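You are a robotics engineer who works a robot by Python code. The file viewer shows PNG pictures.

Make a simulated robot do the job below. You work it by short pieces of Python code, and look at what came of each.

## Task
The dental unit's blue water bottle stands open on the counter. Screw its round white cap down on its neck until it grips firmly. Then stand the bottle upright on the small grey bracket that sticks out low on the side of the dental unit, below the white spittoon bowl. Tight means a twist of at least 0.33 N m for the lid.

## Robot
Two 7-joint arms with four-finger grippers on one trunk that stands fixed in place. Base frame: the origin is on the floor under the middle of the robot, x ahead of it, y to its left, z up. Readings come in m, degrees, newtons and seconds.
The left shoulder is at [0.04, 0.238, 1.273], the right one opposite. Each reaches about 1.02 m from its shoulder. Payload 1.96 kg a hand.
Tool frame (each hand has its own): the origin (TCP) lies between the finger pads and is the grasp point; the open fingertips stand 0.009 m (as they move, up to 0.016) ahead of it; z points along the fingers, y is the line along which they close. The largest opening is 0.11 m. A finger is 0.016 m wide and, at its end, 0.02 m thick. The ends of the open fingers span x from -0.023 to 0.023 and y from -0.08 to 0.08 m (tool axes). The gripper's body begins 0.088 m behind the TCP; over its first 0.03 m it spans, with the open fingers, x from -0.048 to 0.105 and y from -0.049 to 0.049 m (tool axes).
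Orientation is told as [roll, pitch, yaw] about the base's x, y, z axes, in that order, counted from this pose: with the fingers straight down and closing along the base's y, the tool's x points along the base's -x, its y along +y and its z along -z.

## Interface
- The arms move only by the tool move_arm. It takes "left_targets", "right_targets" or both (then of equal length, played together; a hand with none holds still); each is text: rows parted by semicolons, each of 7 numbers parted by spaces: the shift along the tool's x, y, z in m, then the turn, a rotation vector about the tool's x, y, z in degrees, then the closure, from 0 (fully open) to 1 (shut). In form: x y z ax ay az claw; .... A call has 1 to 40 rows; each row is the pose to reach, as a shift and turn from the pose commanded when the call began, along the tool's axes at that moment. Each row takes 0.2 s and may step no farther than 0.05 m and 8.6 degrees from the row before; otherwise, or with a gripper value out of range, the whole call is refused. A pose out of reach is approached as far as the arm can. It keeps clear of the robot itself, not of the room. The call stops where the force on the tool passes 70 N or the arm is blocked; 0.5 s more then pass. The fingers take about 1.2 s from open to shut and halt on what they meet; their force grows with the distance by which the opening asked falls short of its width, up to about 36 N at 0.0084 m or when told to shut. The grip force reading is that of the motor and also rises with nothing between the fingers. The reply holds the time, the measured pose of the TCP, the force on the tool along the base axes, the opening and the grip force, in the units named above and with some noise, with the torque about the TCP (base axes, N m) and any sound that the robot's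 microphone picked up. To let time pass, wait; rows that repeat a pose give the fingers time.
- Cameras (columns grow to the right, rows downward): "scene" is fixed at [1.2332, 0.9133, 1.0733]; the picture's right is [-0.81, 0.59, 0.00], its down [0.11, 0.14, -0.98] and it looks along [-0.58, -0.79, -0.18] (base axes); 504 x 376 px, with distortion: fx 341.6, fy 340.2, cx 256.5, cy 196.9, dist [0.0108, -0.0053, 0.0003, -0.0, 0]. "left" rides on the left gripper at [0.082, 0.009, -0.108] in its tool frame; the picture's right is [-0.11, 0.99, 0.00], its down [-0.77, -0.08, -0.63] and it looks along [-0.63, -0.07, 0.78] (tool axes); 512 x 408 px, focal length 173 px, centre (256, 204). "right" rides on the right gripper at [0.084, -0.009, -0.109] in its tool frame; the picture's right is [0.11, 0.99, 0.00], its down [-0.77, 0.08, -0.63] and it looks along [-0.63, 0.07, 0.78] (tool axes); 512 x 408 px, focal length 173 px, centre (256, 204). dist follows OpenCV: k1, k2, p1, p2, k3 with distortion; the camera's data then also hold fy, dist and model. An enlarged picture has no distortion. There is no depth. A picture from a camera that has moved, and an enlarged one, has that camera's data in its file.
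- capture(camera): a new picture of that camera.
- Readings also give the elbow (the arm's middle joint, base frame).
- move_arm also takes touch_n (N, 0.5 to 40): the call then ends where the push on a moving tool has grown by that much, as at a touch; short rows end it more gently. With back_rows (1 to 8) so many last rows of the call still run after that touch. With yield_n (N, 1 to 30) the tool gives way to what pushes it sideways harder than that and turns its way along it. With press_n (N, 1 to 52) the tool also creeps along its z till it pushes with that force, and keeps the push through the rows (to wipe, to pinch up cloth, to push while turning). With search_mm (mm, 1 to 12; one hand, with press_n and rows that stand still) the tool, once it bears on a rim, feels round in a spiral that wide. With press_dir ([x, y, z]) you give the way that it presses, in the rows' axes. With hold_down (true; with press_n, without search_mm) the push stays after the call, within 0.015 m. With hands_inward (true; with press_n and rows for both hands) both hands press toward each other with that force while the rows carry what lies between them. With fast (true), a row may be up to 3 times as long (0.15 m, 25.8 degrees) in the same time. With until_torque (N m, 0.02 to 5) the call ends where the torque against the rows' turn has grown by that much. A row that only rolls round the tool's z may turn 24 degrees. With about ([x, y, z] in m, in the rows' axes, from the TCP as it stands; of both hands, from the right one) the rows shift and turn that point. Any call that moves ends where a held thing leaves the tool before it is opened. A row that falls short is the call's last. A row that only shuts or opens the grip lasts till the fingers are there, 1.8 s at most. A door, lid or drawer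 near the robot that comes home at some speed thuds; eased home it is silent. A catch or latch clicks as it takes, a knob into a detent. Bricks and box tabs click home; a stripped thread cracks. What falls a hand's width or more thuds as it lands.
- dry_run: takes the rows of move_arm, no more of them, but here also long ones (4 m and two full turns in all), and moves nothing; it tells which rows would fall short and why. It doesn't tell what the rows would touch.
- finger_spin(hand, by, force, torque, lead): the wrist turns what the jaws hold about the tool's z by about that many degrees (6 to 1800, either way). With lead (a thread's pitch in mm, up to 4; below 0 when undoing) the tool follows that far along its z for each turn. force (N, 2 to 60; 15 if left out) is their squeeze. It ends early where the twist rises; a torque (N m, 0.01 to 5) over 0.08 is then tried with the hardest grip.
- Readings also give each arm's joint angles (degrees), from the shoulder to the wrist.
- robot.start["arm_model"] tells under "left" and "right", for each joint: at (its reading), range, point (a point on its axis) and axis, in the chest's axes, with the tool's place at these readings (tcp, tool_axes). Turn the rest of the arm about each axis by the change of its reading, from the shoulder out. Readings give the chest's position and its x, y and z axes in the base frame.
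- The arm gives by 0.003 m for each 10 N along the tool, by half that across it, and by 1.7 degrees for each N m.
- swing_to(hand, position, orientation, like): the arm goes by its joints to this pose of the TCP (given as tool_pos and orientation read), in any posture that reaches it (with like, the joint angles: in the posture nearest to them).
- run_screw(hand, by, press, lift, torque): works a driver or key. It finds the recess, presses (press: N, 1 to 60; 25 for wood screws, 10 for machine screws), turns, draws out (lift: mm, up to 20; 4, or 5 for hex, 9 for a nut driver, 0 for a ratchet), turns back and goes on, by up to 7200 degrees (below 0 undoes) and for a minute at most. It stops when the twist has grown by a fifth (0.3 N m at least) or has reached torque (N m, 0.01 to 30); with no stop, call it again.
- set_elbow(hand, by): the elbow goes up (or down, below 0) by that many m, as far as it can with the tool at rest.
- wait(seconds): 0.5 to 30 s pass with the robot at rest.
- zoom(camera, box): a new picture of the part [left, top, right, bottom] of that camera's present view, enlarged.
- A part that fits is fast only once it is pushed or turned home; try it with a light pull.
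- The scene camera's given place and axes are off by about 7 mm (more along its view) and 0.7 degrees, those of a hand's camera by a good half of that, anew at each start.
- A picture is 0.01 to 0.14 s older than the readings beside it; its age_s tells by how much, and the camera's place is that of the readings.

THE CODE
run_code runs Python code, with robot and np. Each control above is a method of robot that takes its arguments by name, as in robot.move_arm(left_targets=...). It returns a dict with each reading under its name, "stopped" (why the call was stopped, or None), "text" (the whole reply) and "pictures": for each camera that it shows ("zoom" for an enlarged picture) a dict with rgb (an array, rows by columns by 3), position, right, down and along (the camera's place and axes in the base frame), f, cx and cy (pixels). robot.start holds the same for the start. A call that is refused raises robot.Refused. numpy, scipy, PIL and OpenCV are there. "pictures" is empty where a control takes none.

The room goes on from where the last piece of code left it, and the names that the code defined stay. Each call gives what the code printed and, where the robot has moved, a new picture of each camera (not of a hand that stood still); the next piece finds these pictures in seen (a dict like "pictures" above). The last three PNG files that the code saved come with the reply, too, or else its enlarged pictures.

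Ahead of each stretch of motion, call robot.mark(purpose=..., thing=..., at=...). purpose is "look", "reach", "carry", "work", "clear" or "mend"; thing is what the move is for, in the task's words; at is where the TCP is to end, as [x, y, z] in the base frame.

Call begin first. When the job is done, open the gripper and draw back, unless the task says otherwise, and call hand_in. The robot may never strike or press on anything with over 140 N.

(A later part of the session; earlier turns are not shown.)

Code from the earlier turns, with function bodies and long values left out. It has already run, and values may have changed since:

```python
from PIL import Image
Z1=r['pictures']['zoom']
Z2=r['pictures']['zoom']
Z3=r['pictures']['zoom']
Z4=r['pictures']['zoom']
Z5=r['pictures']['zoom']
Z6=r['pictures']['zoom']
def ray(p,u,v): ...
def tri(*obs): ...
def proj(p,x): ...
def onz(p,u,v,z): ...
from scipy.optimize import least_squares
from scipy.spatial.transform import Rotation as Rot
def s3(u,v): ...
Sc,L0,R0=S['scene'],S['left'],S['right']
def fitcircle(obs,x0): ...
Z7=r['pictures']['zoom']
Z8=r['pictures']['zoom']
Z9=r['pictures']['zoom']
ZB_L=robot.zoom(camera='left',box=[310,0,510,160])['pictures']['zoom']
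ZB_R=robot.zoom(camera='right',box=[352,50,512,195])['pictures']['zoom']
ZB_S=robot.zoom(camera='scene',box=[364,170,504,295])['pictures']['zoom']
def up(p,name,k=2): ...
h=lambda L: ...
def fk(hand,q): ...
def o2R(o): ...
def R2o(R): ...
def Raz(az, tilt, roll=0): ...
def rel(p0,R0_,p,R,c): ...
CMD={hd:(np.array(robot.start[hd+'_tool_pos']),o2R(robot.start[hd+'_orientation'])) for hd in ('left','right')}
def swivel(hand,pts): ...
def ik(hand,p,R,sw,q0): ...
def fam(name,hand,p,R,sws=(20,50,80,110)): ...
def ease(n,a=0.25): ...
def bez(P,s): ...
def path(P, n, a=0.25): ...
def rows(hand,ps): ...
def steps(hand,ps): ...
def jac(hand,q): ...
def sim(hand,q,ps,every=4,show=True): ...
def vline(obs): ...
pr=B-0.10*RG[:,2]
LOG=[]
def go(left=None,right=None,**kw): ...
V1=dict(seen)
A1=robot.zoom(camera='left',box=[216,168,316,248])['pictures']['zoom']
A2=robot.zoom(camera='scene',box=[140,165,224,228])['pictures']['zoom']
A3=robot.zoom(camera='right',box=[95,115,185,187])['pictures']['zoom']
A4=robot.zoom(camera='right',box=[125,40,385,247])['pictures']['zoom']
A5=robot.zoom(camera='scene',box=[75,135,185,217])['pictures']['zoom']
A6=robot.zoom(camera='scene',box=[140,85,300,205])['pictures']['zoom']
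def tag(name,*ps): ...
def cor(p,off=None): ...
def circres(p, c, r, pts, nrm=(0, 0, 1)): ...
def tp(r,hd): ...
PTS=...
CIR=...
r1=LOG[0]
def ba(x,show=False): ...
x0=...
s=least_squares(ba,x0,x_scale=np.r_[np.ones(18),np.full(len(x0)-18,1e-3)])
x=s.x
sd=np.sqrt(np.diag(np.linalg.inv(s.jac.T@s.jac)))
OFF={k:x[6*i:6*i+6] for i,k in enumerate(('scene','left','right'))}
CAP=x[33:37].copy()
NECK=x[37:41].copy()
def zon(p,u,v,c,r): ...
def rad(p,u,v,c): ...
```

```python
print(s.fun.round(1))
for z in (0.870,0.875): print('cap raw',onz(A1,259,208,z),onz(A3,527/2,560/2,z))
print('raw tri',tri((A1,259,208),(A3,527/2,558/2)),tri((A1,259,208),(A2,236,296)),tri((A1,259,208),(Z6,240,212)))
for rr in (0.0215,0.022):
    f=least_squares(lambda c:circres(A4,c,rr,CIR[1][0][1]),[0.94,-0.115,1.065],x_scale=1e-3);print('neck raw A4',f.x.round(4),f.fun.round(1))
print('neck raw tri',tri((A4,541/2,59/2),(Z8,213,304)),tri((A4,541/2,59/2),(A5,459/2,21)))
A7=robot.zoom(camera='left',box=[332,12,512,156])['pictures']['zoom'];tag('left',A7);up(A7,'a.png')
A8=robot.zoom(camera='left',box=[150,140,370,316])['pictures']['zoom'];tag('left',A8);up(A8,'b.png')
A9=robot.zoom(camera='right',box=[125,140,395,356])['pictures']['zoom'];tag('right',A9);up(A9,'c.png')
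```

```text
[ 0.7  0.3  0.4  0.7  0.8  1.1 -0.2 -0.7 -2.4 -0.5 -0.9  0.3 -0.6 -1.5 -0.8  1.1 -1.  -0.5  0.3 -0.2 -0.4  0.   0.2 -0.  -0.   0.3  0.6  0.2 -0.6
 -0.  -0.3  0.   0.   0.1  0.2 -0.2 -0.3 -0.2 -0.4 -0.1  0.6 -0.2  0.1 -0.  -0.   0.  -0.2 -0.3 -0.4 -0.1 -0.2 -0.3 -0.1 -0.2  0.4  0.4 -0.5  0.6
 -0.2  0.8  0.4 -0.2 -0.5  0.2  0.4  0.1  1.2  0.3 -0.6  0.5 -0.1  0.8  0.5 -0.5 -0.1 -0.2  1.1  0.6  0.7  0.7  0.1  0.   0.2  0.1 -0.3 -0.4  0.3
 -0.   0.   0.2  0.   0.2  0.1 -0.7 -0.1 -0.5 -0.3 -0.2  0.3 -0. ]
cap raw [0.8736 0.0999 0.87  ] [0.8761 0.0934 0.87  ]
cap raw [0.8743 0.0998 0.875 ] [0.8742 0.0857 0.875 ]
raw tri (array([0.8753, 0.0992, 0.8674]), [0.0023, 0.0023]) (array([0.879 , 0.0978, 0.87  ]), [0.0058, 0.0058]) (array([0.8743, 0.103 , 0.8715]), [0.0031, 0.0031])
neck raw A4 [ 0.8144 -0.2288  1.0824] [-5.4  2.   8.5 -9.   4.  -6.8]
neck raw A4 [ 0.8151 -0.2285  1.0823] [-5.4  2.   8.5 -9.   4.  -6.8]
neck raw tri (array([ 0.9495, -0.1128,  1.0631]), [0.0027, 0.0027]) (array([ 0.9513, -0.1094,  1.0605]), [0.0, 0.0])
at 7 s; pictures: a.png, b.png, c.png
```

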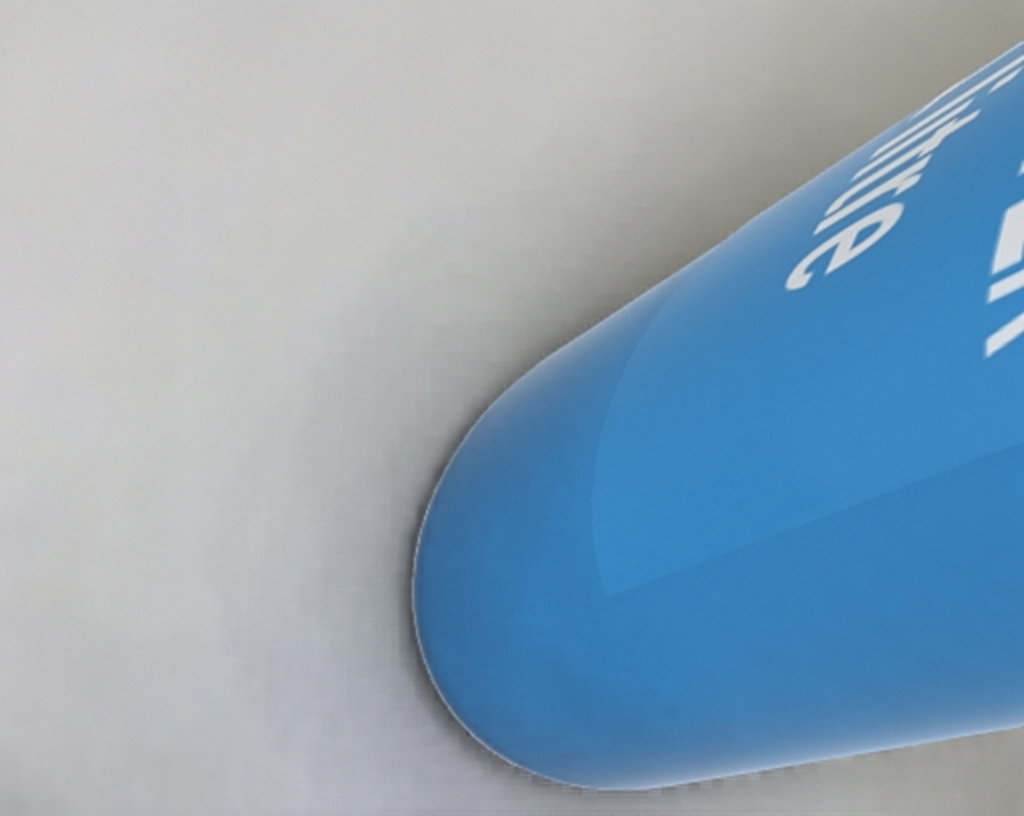

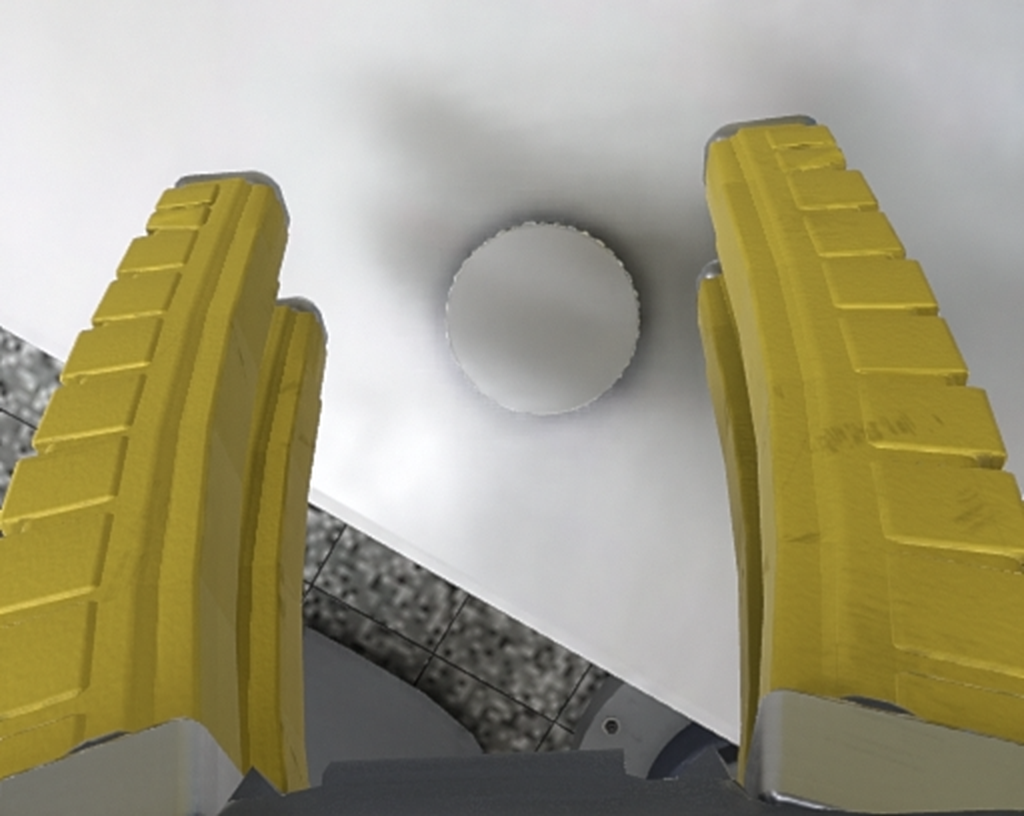

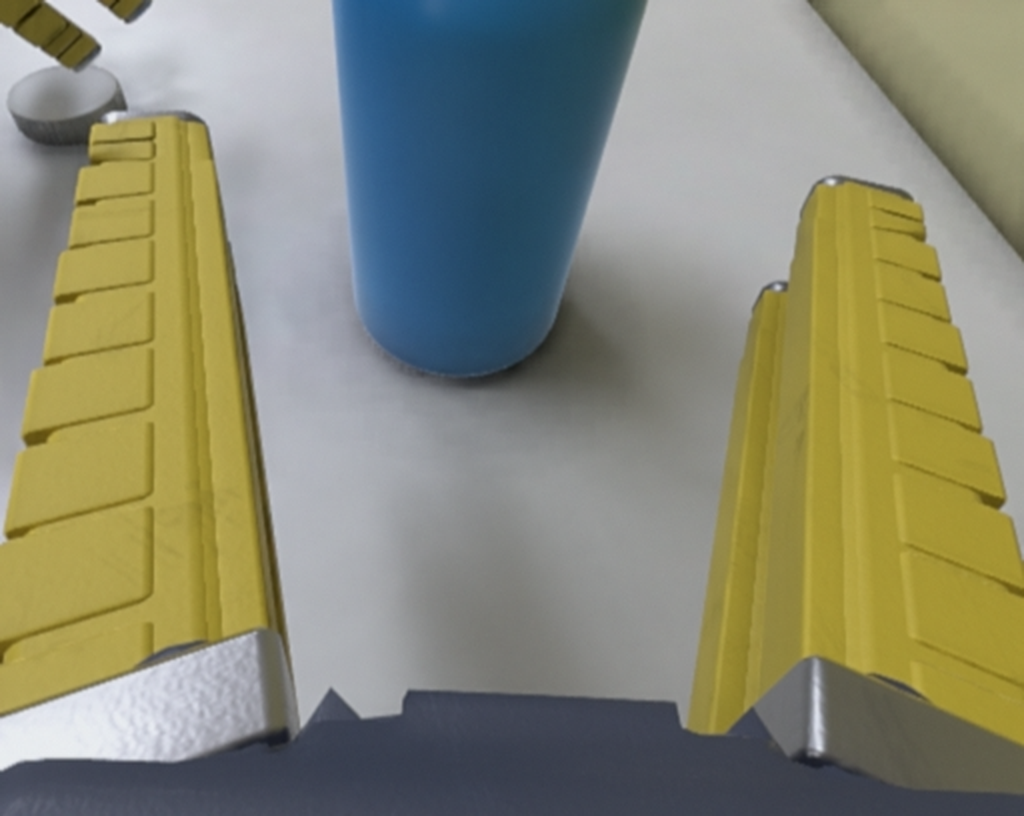

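```python
TT=np.linspace(0,2*np.pi,721)
def projs(p,P):
    d=P-p['position'];z=d@p['along'];return np.c_[p['cx']+p['f']*(d@p['right'])/z,p['cy']+p.get('fy',p['f'])*(d@p['down'])/z]
def circres(p,c,r,pts,nrm=(0,0,1)):
    n=np.array(nrm,float);n/=np.linalg.norm(n);e1=np.cross([0,1,0],n);e1/=np.linalg.norm(e1);e2=np.cross(n,e1)
    uv=projs(p,np.array(c)+r*(np.outer(np.cos(TT),e1)+np.outer(np.sin(TT),e2)));a=uv[:-1];d=uv[1:]-a;L=(d*d).sum(1);out=[]
    for q in np.array(pts):
        t=np.clip(((q-a)*d).sum(1)/L,0,1);e=q-a-d*t[:,None];D=(e*e).sum(1);i=D.argmin()
        out.append(np.sqrt(D[i])*np.sign(d[i,0]*e[i,1]-d[i,1]*e[i,0]))
    return np.array(out)
PTS2=PTS+[[(A7,606/2,596/2),(A5,566/2,574/2)]]
SIL=[(A5,333,320),(A5,625,320),(A5,358,620),(A5,644,620),(A4,350,480),(A4,648,480),(A4,365,680),(A4,592,680),(A7,600,321),(A7,900,132),(A7,750,773),(A7,1000,729),(Z2,236,320),(Z2,399,340),(Z2,208,480),(Z2,392,480)]
def ba(x,show=False):
    off={k:x[6*i:6*i+6] for i,k in enumerate(('scene','left','right'))};res=[]
    res+=list(off['scene']/[5,5,9,.5,.5,.5])+list(off['left']/[2.5,2.5,3.5,.3,.3,.3])+list(off['right']/[2.5,2.5,3.5,.3,.3,.3])
    j=18;w=lambda p,X:1/(0.7+p['f']*0.001+0.0003*p['f']/np.linalg.norm(X-p['position']))
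    for ob in PTS2:
        X=x[j:j+3];j+=3
        for p,u,v in ob:res+=list((proj(cor(p,off),X)-[u,v])*w(p,X))
    cs=[]
    for ob in CIR:
        c=x[j:j+4];j+=4;cs.append(c)
        for p,pts in ob:res+=list(circres(cor(p,off),c[:3],c[3],pts)*w(p,c[:3])*np.sqrt(3/len(pts)))
    res+=list((proj(cor(A5,off),cs[1][:3])-[459/2,42/2])*w(A5,cs[1][:3]))
    yo,zo,yl,zl,y1,y2,rb=x[j:j+7];res+=[(yo-.069)/.002,(zo-.007)/.0015,(yl-.046)/.003,(zl-.015)/.001,(y1-.063)/.002,(y2-.041)/.002]
    tips=[(A5,769/2,251/2,r1,'right',[.015,-yo,zo]),(A5,781/2,336/2,r1,'right',[-.015,-yo,zo]),(A2,354/2,408/2,r1,'left',[.015,-yl,zl]),(A2,479/2,472/2,r1,'left',[-.015,-yl,zl]),
      (A9,195/2,112/2,r1,'right',[.0215,-y1,zo]),(A9,825/2,177/2,r1,'right',[.0215,y1,zo]),(A9,775/2,282/2,r1,'right',[-.0085,y1,zo]),
      (A8,265/2,172/2,r1,'left',[.0215,-y2,zl-.001]),(A8,728/2,124/2,r1,'left',[.0215,y2,zl-.001]),(A8,305/2,297/2,r1,'left',[-.0085,-y2,zl-.001]),(A8,712/2,262/2,r1,'left',[-.0085,y2,zl-.001])]
    for p,u,v,rr,hd,loc in tips:
        P,R=tp(rr,hd);X=P+R@loc;e=(proj(cor(p,off),X)-[u,v]);res+=list(e*w(p,X)*(1 if p['cam']=='scene' else .5))
        if show:print('tip',e.round(1))
    for p,u,v in SIL:
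        o,d=ray(cor(p,off),u/2,v/2);n=np.array([-d[1],d[0]]);e=abs((n/np.linalg.norm(n))@(cs[1][:2]-o[:2]))-rb;res.append(e/0.0012)
    return np.array(res)
x0=np.r_[np.zeros(18),np.concatenate([tri(*ob)[0] for ob in PTS2]),[0.876,0.101,0.872,0.024],[0.945,-0.113,1.064,0.022],[.069,.007,.046,.015,.063,.041,.044]]
s=least_squares(ba,x0,x_scale=np.r_[np.ones(18),np.full(len(x0)-18,1e-3)]);x=s.x;ba(x,True)
print(s.cost,len(s.fun),np.abs(s.fun).max());print(x[:18].reshape(3,6).round(2));print(x[18:36].reshape(-1,3).round(4));print(x[36:].round(4));print(s.fun.round(1))
sd=np.sqrt(np.diag(np.linalg.inv(s.jac.T@s.jac)));print(sd[36:44].round(4))
OFF={k:x[6*i:6*i+6] for i,k in enumerate(('scene','left','right'))}
CAP=x[36:40].copy();NECK=x[40:44].copy();BR=x[18:30].reshape(4,3).copy()
print('cap bottom',zon(A2,474/2,687/2,CAP,CAP[3]),'cap top front',zon(A2,472/2,617/2,CAP,CAP[3]),'bottle bottom',zon(A5,505/2,708/2,NECK,0.041),'ring',zon(A5,462/2,94/2,NECK,0.024),'shoulder',zon(A5,472/2,225/2,NECK,0))
```

```text
tip [ 0.2 -2.2]
tip [-0.5 -1.6]
tip [-1.3 -0.8]
tip [ 0.9 -0. ]
tip [ 0.3 -0.1]
tip [ 0.6 -1.5]
tip [-1.2 -0.7]
tip [-1.4 -0.9]
tip [-1.9  0.1]
tip [0.1 0.4]
tip [0.7 0. ]
16.739449585197452 136 2.557475529863477
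[[ 2.62  1.28  4.37  0.37  0.45  0.57]
 [-1.29 -2.24 -8.95 -0.21 -0.17  0.06]
 [-2.6  -4.77 -2.25  0.26 -0.19 -0.14]]
[[ 0.3067  0.4629  0.4409]
 [ 0.2265  0.3801  0.4406]
 [ 0.3903  0.3844  0.4727]
 [ 0.3087  0.2988  0.4734]
 [ 0.2654  0.4224  0.9671]
 [ 0.9251 -0.071   0.9017]]
[ 0.8755  0.101   0.8748  0.0244  0.9336 -0.119   1.0681  0.022   0.0693  0.0066  0.0464  0.0151  0.0639  0.0411  0.0437]
[ 0.5  0.3  0.5  0.7  0.9  1.1 -0.5 -0.9 -2.6 -0.7 -0.6  0.2 -1.  -1.9 -0.6  0.9 -0.6 -0.5  0.4 -0.2 -0.4 -0.   0.1  0.  -0.1  0.3  0.7  0.  -0.5
  0.1 -0.2  0.   0.   0.   0.1 -0.1 -0.4 -0.1 -0.4 -0.1  0.6 -0.1  0.1 -0.  -0.   0.   0.  -0.4  1.2  0.5 -0.1 -0.1 -0.3 -0.1 -0.1 -0.2 -0.2 -0.1
  0.1  0.6 -0.5  0.6 -0.3  0.4  0.2 -0.3 -0.3 -0.   0.2 -0.1  1.1  0.2 -0.3  0.2 -0.2  0.7  0.4 -0.3 -0.1 -0.4  0.8  0.3  0.5  0.4  0.2 -0.2  0.3
  0.  -0.1 -0.4  0.3 -0.1  0.1 -0.3  0.1  0.1  0.5  0.   0.1 -0.8 -0.2 -0.6 -0.4 -0.2  0.3 -0.   0.1 -0.   0.2 -0.5 -0.4 -0.2 -0.4 -0.2 -0.5  0.
  0.   0.1  0.2  0.  -0.   0.1 -0.1 -0.   0.2 -0.   0.2  0.9  0.7 -0.1  0.4  0.1 -0.7 -0.7 -0.8 -0.2]
[0.0007 0.0006 0.0009 0.0003 0.0008 0.0008 0.001  0.0006]
cap bottom 0.8604628553622128 cap top front 0.8756670966744884 bottle bottom 0.8607265445401182 ring 1.0520206244177375 shoulder 1.0101874114328486
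at 7 s; pictures: none, as the robot has not moved
```

```python
for i in range(3):
    c=robot.capture(camera='left');print([k for k in c.keys()] if i==0 else '',c['pictures']['left']['position'],c['pictures']['left']['along'],c.get('left_tool_pos'))
P,R=tp(r1,'left')
o,d=ray(cor(A2),528/2,477/2);o=R.T@(o-P);d=R.T@d
for y in (-0.04,-0.046,-0.052):
    X=o+d*(y-o[1])/d[1];print(X.round(4),(R@X).round(4))
B=np.array([NECK[0],NECK[1],0.972]);W=np.array([0.70,-0.08,0.972])
qr=np.array(r1['right_joint angles'])
for sw in (12,45,60):
    q,e=ik('right',*fk('right',qr)[:2],sw,qr);print('sw',sw,q.round(),fk('right',q)[2][3].round(3))
    PR2=path([[*pr,40,82,180,0],[*B,37,85,180,0]],8)+path([[*B,37,85,180,0],[*W,55,85,180,0]],16)
    sim('right',q,PR2,8)
```

```text
['stopped', 'text', 'taken', 'pictures'] [0.9038 0.0942 1.0677] [-0.1099  0.0815 -0.9906] None
 [0.9038 0.0942 1.0677] [-0.1099  0.0815 -0.9906] None
 [0.9038 0.0942 1.0677] [-0.1099  0.0815 -0.9906] None
[-0.0265 -0.04    0.0118] [-0.0099  0.0419 -0.0242]
[-0.0244 -0.046   0.0117] [-0.0073  0.0476 -0.023 ]
[-0.0223 -0.052   0.0115] [-0.0047  0.0533 -0.0218]
sw 12 [  43.   10.   -5.   60. -117.   53.  -78.] [ 0.359 -0.315  0.975]
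7 [  52    1    0   38 -108   44  -96] tcp [ 0.934 -0.119  0.972] wrist [ 0.75 -0.26  0.99] elbow [ 0.41 -0.25  1.03] sw 1
15 [  35    7   -7   71 -117   53  -77] tcp [ 0.817 -0.099  0.972] wrist [ 0.66 -0.26  0.99] elbow [ 0.32 -0.29  0.93] sw 11
23 [  24   11  -10   91 -118   60  -71] tcp [ 0.7   -0.08   0.972] wrist [ 0.57 -0.27  0.99] elbow [ 0.25 -0.32  0.89] sw 16
sw 45 [ 48.  24. -37.  60. -83.  31. -72.] [ 0.365 -0.399  1.016]
7 [ 54   9 -28  38 -76  33 -95] tcp [ 0.934 -0.119  0.972] wrist [ 0.75 -0.26  0.99] elbow [ 0.41 -0.29  1.04] sw 29
15 [ 42  22 -39  71 -84  27 -69] tcp [ 0.817 -0.099  0.972] wrist [ 0.66 -0.26  0.99] elbow [ 0.34 -0.39  0.98] sw 45
23 [ 34  31 -42  91 -87  27 -61] tcp [ 0.7   -0.08   0.972] wrist [ 0.57 -0.27  0.99] elbow [ 0.28 -0.45  0.96] sw 52
sw 60 [ 53.  28. -53.  60. -60.  22. -79.] [ 0.373 -0.426  1.048]
7 [ 56  12 -41  38 -58  28 -99] tcp [ 0.934 -0.119  0.972] wrist [ 0.75 -0.26  0.99] elbow [ 0.42 -0.31  1.05] sw 43
15 [ 48  28 -53  71 -60  17 -78] tcp [ 0.817 -0.099  0.972] wrist [ 0.66 -0.26  0.99] elbow [ 0.35 -0.42  1.02] sw 59
23 [ 43  37 -59  91 -61  14 -72] tcp [ 0.7   -0.08   0.972] wrist [ 0.57 -0.27  0.99] elbow [ 0.3  -0.49  1.02] sw 67
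at 7 s; pictures: none, as the robot has not moved
```

```python
robot.mark(purpose='reach',thing='blue water bottle (right hand) and its round white cap (left hand)',at=B.round(3).tolist())
r=robot.set_elbow(hand='right',by=0.06);print(r['text'])
def mean_pose(rs,hd):
    return np.mean([tp(r,hd)[0] for r in rs],0),Rot.from_matrix([tp(r,hd)[1] for r in rs]).mean().as_matrix()
CMD['right']=mean_pose([r1,r],'right');CMD['left']=mean_pose([r1,r],'left')
def hv(az): return np.array([np.cos(np.radians(az)),np.sin(np.radians(az)),0])
BG=B+0.003*hv(37)
CG=np.r_[CAP[:2],0.886]+0.0105*hv(-9)
PR=path([[*CMD['right'][0],40,82,180,0],[*(BG-0.055*hv(37)+[0,0,0.003]),37,84,180,0],[*BG,37,86,180,0]],9,0.35)
PL=path([[*CMD['left'][0],-9,32,-180,0.32],[*(CG+[0,0,0.03]),-9,30,-180,0.32],[*CG,-9,30,-180,0.36]],9,0.35)
d=robot.dry_run(left_targets=rows('left',PL),right_targets=rows('right',PR))['text'];print(d)
if 'every row' in d and not r['stopped']:
    r2=go(left=PL,right=PR)
    B1=robot.zoom(camera='scene',box=[140,175,224,238])['pictures']['zoom'];up(B1,'a.png')
    print(CG,BG)
```

```text
time: 8.9
left_tool_pos: [0.8916, 0.1044, 0.9333]
left_orientation: [0.2, 32.0, 171.3]
left_contact_force: [0.0, -0.5, -0.4]
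left_torque: [0.01, 0.0, 0.01]
left_opening: 0.0745
left_finger_force: 2.2
left_joint angles: [73.6, 9.4, -74.2, 43.1, -143.1, 67.8, 9.0]
left_elbow: [0.465, 0.2803, 1.1565]
right_tool_pos: [0.8743, -0.1783, 0.9837]
right_orientation: [2.4, 81.9, -137.7]
right_contact_force: [0.5, -0.8, 0.0]
right_torque: [-0.03, 0.01, -0.01]
right_opening: 0.11
right_finger_force: 0.0
right_joint angles: [50.3, 26.1, -44.4, 60.2, -73.6, 26.4, -73.8]
right_elbow: [0.369, -0.4133, 1.031]
chest position: [-0.0002, -0.0011, 1.2734]
chest axes: [[1.0, 0.0, 0.0], [0.0, 1.0, 0.0001], [0.0, -0.0001, 1.0]]
every row is in reach
time: 11.1
left_tool_pos: [0.8875, 0.0986, 0.8872]
left_orientation: [-0.4, 30.1, 170.8]
left_contact_force: [-0.2, 0.0, -0.6]
left_torque: [-0.01, 0.01, -0.01]
left_opening: 0.072
left_finger_force: 2.3
left_joint angles: [71.2, 6.3, -74.2, 36.6, -142.0, 64.6, 7.2]
left_elbow: [0.4621, 0.2549, 1.1364]
right_tool_pos: [0.9352, -0.116, 0.9709]
right_orientation: [-4.7, 86.0, -147.7]
right_contact_force: [0.3, 0.4, -0.2]
right_torque: [-0.02, 0.01, -0.03]
right_opening: 0.11
right_finger_force: 0.0
right_joint angles: [55.0, 9.3, -31.1, 35.3, -67.2, 32.0, -100.6]
right_elbow: [0.4145, -0.2919, 1.0432]
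left joints allow a turn about the tool's z of: [180.0, -170.0]
right joints allow a turn about the tool's z of: [320.0, -70.0]
chest position: [-0.0002, -0.0009, 1.2734]
chest axes: [[1.0, 0.0, 0.0], [0.0, 1.0, -0.0001], [0.0, 0.0001, 1.0]]
[0.88585433 0.0993127  0.886     ] [ 0.93597945 -0.11720744  0.972     ]
at 11 s; pictures: scene, right, left, a.png
```

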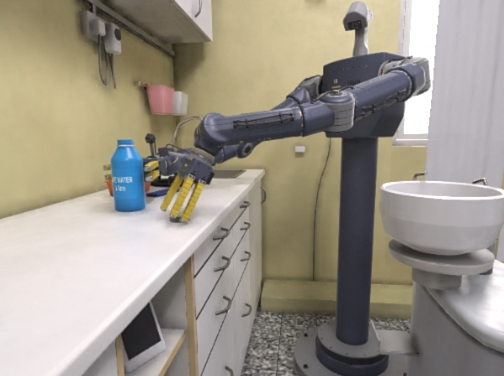

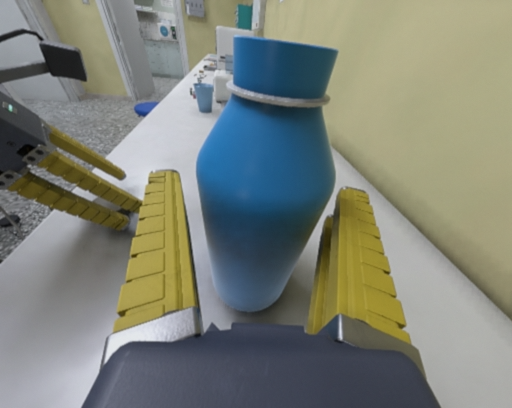

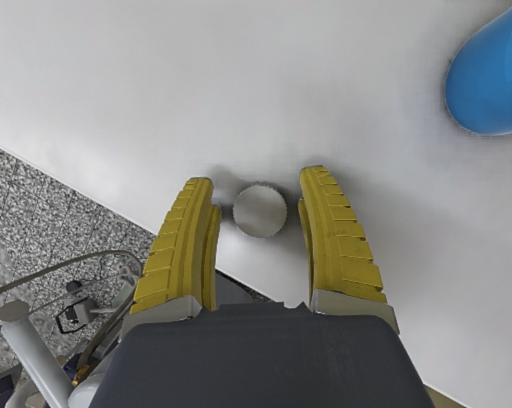

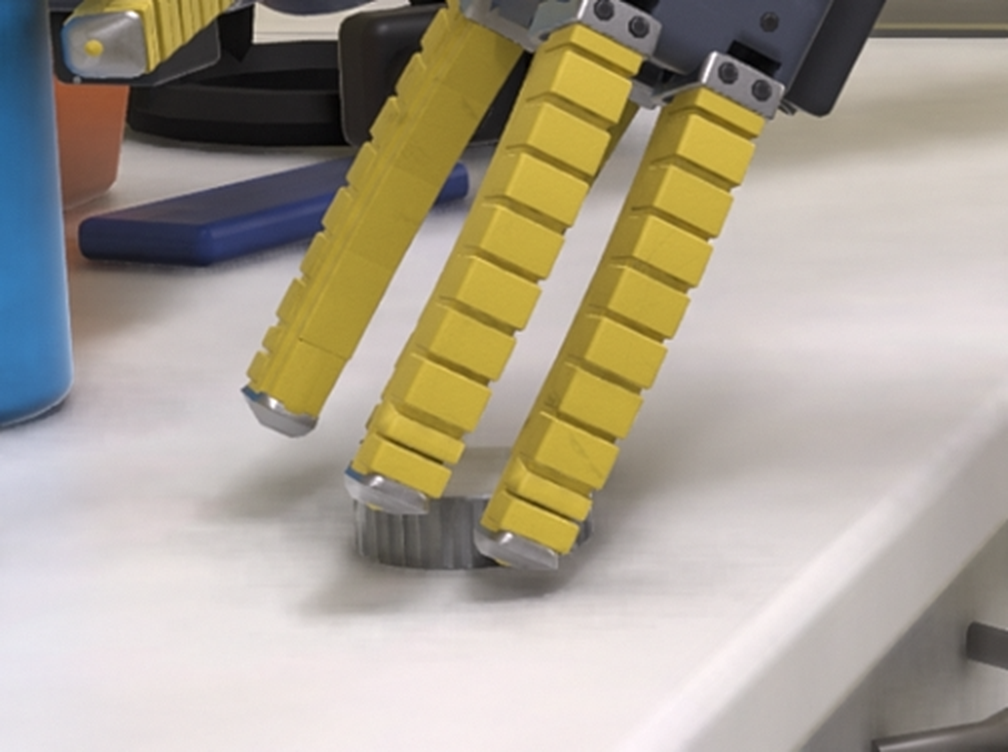

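```python
V2=dict(seen)
for k in V2:tag(k,V2[k])
def Zm(cam,box,name=None):
    p=robot.zoom(camera=cam,box=box)['pictures']['zoom'];tag(cam,p)
    if name:up(p,name)
    return p
B2=Zm('left',[200,160,320,256],'a.png');B3=Zm('right',[160,20,400,212],'b.png')
def mark_on(p,name,polys,k=2):
    from PIL import ImageDraw
    im=Image.fromarray(p['rgb']);im=im.resize((im.width*k,im.height*k),Image.LANCZOS);dr=ImageDraw.Draw(im)
    for P in polys:
        for u,v in projs(cor(p),np.atleast_2d(P))*k: dr.ellipse([u-1.5,v-1.5,u+1.5,v+1.5],fill='red')
    im.save(name)
def ring(c,r,n=48):
    t=np.linspace(0,2*np.pi,n,endpoint=False);return np.array(c[:3])+r*np.c_[np.cos(t),np.sin(t),0*t]
P,R=tp(r2,'left')
mark_on(B2,'a.png',[ring(CAP,CAP[3])]+[P+R@[xx,yy,0.008] for xx in (-.023,-.015,-.007) for yy in (-.036,-.0245,.0245,.036)])
mark_on(B3,'b.png',[ring(NECK,0.022),ring([*NECK[:2],1.051],0.0245),ring([*NECK[:2],1.008],0.0437)])
```

```text
at 11 s; pictures: a.png, b.png
```

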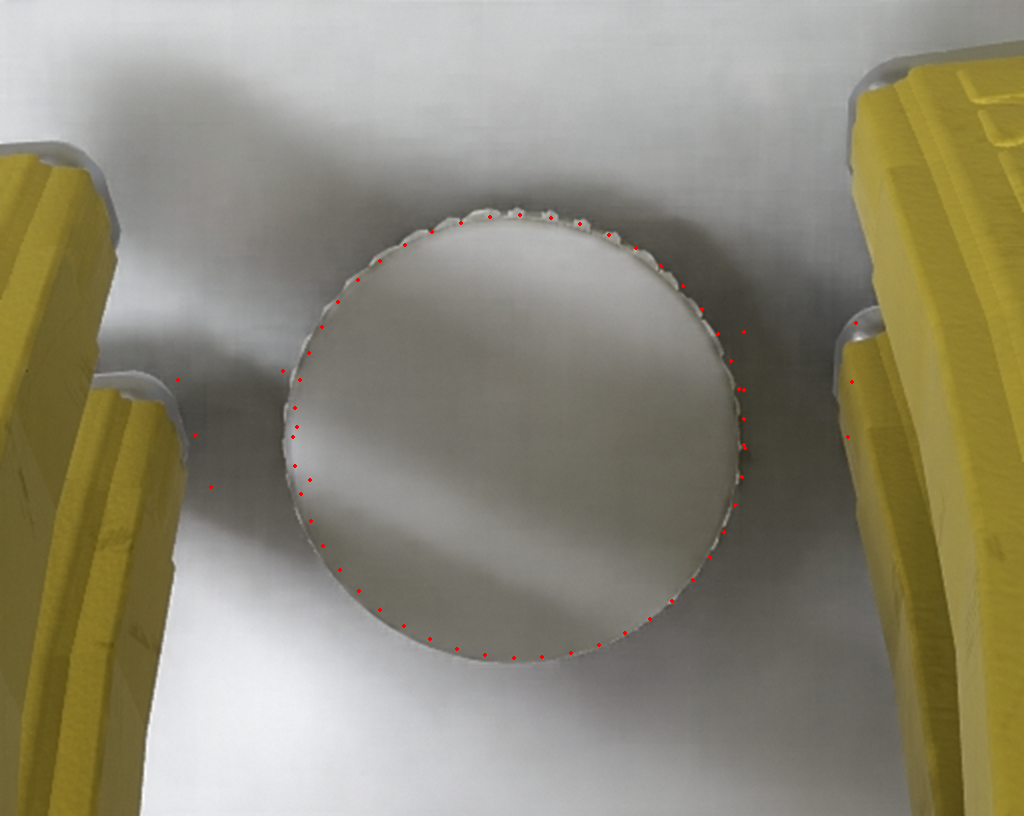

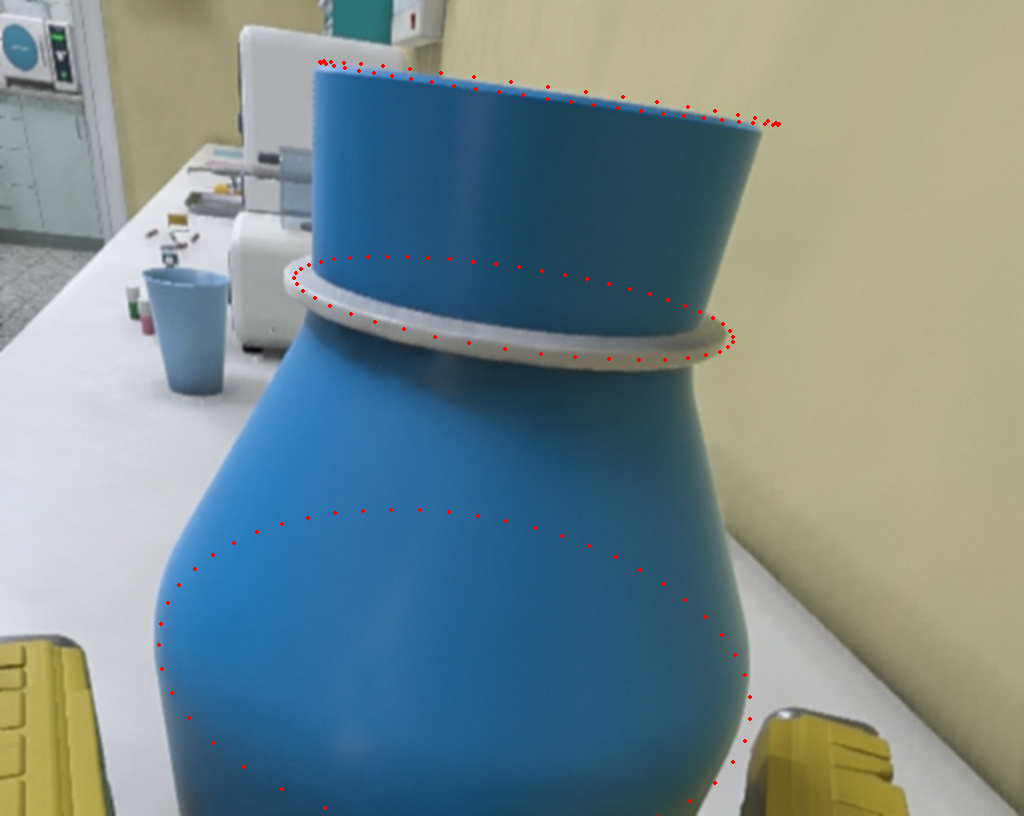

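```python
CG2=CMD['left'][0]-0.003*hv(-9)+[0,0,-0.0015];RL=CMD['left'][1]
PL=[(CG2,RL,0.40),(CG2,RL,0.46),(CG2,RL,0.61),(CG2,RL,0.61)]
PR=[(*CMD['right'],0.08),(*CMD['right'],0.16),(*CMD['right'],0.36),(*CMD['right'],0.36)]
r3=go(left=PL,right=PR)
C1=Zm('scene',[140,175,224,238],'a.png');C2=Zm('left',[200,160,320,256],'b.png')
```

```text
time: 12.7
left_tool_pos: [0.8848, 0.1003, 0.8844]
left_orientation: [0.2, 30.0, 171.1]
left_contact_force: [0.0, -0.1, 1.6]
left_mean force: [-0.26, 0.39, 0.85]
left_torque: [-0.06, 0.02, -0.01]
left_opening: 0.0483
left_finger_force: 17.4
left_joint angles: [71.0, 6.9, -74.2, 37.9, -141.8, 64.9, 7.6]
left_elbow: [0.4636, 0.2613, 1.1348]
right_tool_pos: [0.9352, -0.1162, 0.9708]
right_orientation: [-2.8, 86.1, -145.9]
right_contact_force: [0.6, -0.4, 0.2]
right_mean force: [0.53, 0.31, 0.22]
right_torque: [-0.07, -0.12, 0.04]
right_opening: 0.087
right_finger_force: 33.4
right_joint angles: [55.0, 9.2, -31.0, 35.3, -67.2, 32.0, -101.0]
right_elbow: [0.4193, -0.2884, 1.0433]
left joints allow a turn about the tool's z of: [190.0, -170.0]
right joints allow a turn about the tool's z of: [320.0, -70.0]
chest position: [-0.0003, -0.001, 1.2734]
chest axes: [[1.0, 0.0, 0.0], [0.0, 1.0, 0.0], [0.0, 0.0, 1.0]]
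at 13 s; pictures: scene, right, left, a.png, b.png
```

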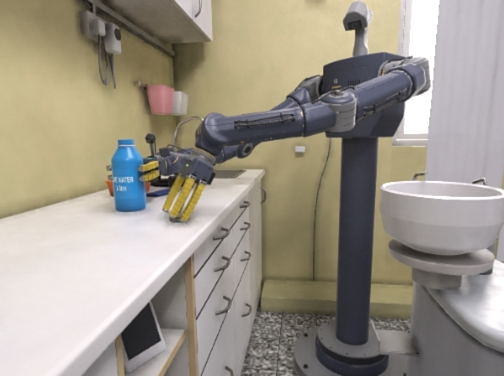

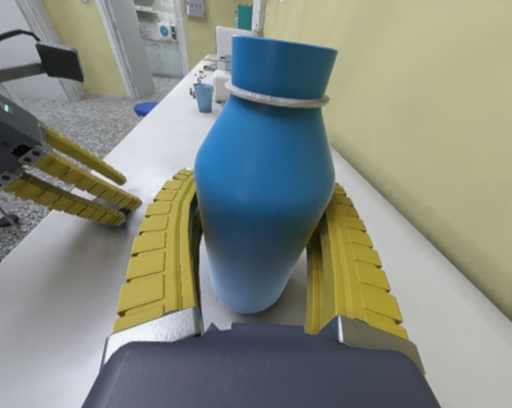

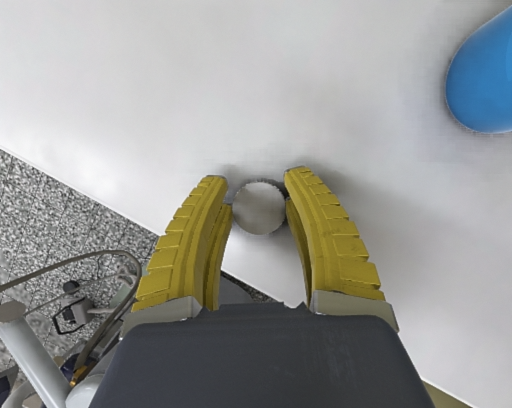

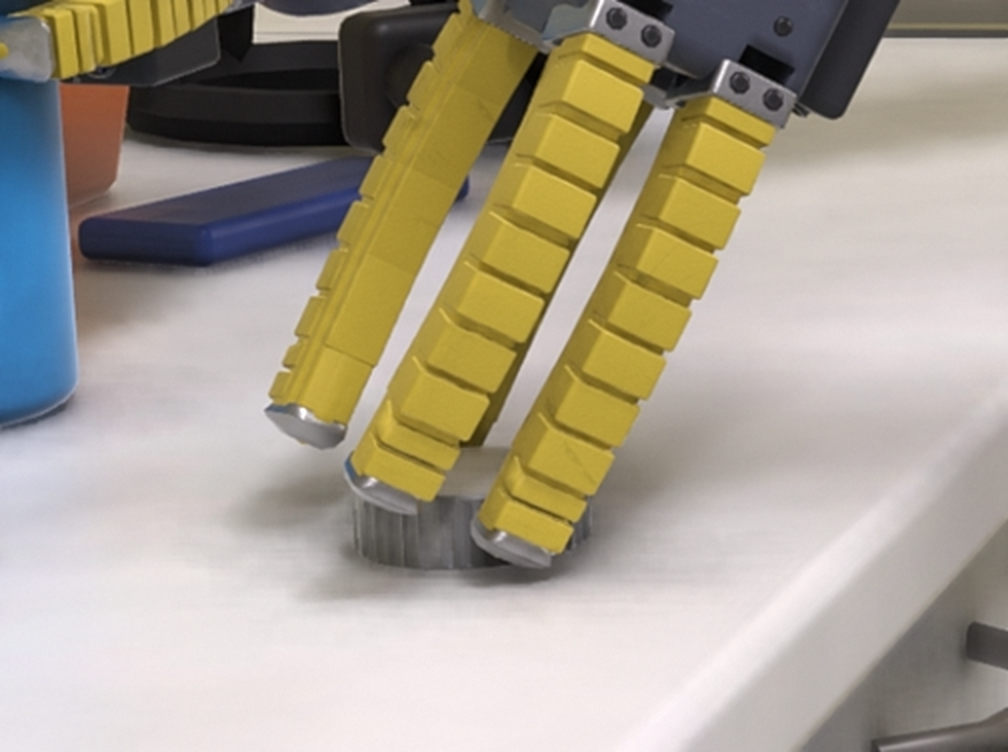

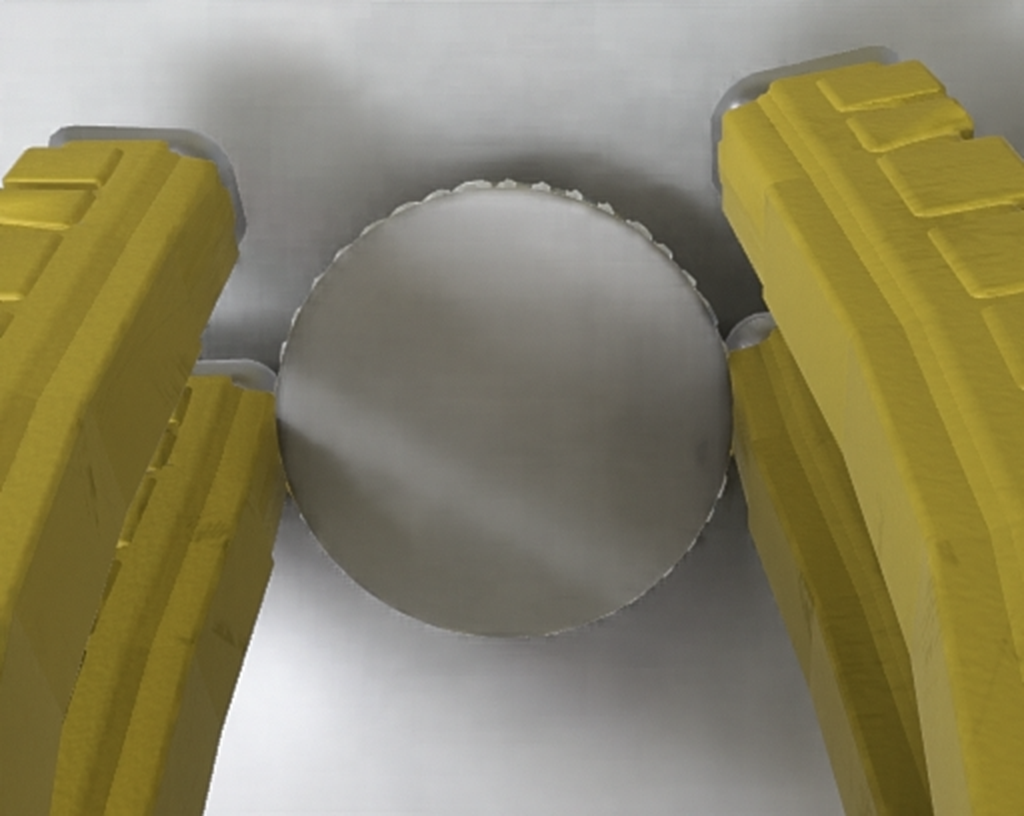

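```python
P,R=tp(r3,'left');capT=R.T@(np.r_[CAP[:2],0.8752]-P);capN=R.T@[0,0,1.]
P,R=tp(r3,'right');neckT=R.T@(NECK[:3]+[-0.0005,0.0007,0]-P);print(capT,neckT)
pR=CMD['right'][0];pL=CMD['left'][0]
WR=np.array([0.70,-0.08,0.972+0.005]);RW=Raz(55,86,180);NK=WR+RW@neckT
RL2=Raz(-12,30,-180);pL2=np.r_[NK[:2],1.068+0.022+0.015]-RL2@capT;print(NK,pL2)
PR=path([[*pR,37,86,180,0.38],[*(pR+[0,0,0.04]),37,86,180,0.38],[*(WR+[0.02,0,0.03]),55,86,180,0.38],[*WR,55,86,180,0.38]],22,0.25)
PL=path([[*pL,-9,30,-180,0.61],[*(pL+[-0.01,0,0.17]),-9,30,-180,0.61],[*(pL2+[0.05,0.06,0.06]),-12,30,-180,0.61],[*pL2,-12,30,-180,0.61]],22,0.25)
for (a,_,_),(b,_,_) in list(zip(PL,PR))[::2]: print(a.round(3),b.round(3),'gap xy',np.linalg.norm(a[:2]-b[:2]).round(3),'z',round(a[2]-0.0245-(b[2]+0.097),3))
sim('right',r3['right_joint angles'],PR,11);sim('left',r3['left_joint angles'],PL,11)
d=robot.dry_run(left_targets=rows('left',PL),right_targets=rows('right',PR))['text'];print(d,steps('left',PL),steps('right',PR))
if 'every row' in d:
    robot.mark(purpose='carry',thing='round white cap to the neck of the blue water bottle, which the right hand brings within reach',at=pL2.round(3).tolist())
    r4=go(left=PL,right=PR)
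    u,v=proj(cor(Sc),NK);D1=Zm('scene',[int(u-42),int(v-36),int(u+42),int(v+27)],'a.png');D2=Zm('left',[200,160,320,256],'b.png');D3=Zm('right',[190,0,390,160],'c.png')
```

```text
[-0.01265889  0.0007824   0.00331738] [ 0.09682718  0.00009608 -0.00956106]
[ 0.69848219 -0.08233518  1.07425826] [ 0.70774577 -0.08350433  1.11420238]
[0.883 0.1   0.889] [ 0.936 -0.117  0.973] gap xy 0.223 z -0.206
[0.879 0.098 0.918] [ 0.933 -0.117  0.979] gap xy 0.221 z -0.183
[0.87  0.09  0.965] [ 0.92  -0.114  0.988] gap xy 0.211 z -0.145
[0.854 0.075 1.012] [ 0.895 -0.11   0.995] gap xy 0.19 z -0.105
[0.833 0.055 1.053] [ 0.862 -0.105  0.999] gap xy 0.162 z -0.068
[0.81  0.031 1.086] [ 0.825 -0.099  1.001] gap xy 0.13 z -0.037
[0.786 0.004 1.11 ] [ 0.788 -0.092  0.999] gap xy 0.097 z -0.011
[ 0.761 -0.023  1.125] [ 0.753 -0.087  0.996] gap xy 0.065 z 0.008
[ 0.737 -0.049  1.13 ] [ 0.724 -0.083  0.99 ] gap xy 0.036 z 0.019
[ 0.719 -0.071  1.124] [ 0.707 -0.08   0.983] gap xy 0.016 z 0.02
[ 0.709 -0.082  1.116] [ 0.701 -0.08   0.978] gap xy 0.009 z 0.016
10 [ 47  26 -47  72 -75  22 -69] tcp [ 0.825 -0.099  1.001] wrist [ 0.67 -0.26  1.02] elbow [ 0.36 -0.41  1.01] sw 53
21 [ 38  34 -49  92 -75  20 -65] tcp [ 0.7   -0.08   0.977] wrist [ 0.57 -0.27  0.99] elbow [ 0.29 -0.47  0.99] sw 59
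10 [  85   14  -79   70 -146   91   19] tcp [0.81  0.031 1.086] wrist [0.7  0.05 1.28] elbow [0.48 0.31 1.24] sw 80
21 [  89    8  -82   84 -150  101   33] tcp [ 0.708 -0.084  1.114] wrist [ 0.6  -0.06  1.31] elbow [0.48 0.26 1.27] sw 83
every row is in reach [0.026 0.249] [0.019 1.494]
time: 17.5
left_tool_pos: [0.7086, -0.0827, 1.1154]
left_orientation: [-0.2, 29.7, 167.6]
left_contact_force: [-0.1, 0.1, -0.5]
left_torque: [-0.01, 0.02, 0.02]
left_opening: 0.0476
left_finger_force: 14.3
left_joint angles: [92.5, 7.7, -87.7, 83.5, -143.6, 95.9, 36.2]
left_elbow: [0.4817, 0.2641, 1.2944]
right_tool_pos: [0.7006, -0.0785, 0.9768]
right_orientation: [-4.3, 86.1, -129.1]
right_contact_force: [-0.4, 0.0, -5.3]
right_torque: [0.0, -0.03, 0.01]
right_opening: 0.087
right_finger_force: 33.1
right_joint angles: [37.8, 34.2, -49.2, 91.4, -74.5, 20.1, -66.0]
right_elbow: [0.2903, -0.47, 0.9855]
left joints allow a turn about the tool's z of: [230.0, -150.0]
right joints allow a turn about the tool's z of: [360.0, -110.0]
chest position: [0.0001, -0.001, 1.2734]
chest axes: [[1.0, 0.0, -0.0002], [0.0, 1.0, 0.0], [0.0002, 0.0, 1.0]]
at 18 s; pictures: scene, right, left, a.png, b.png, c.png
```

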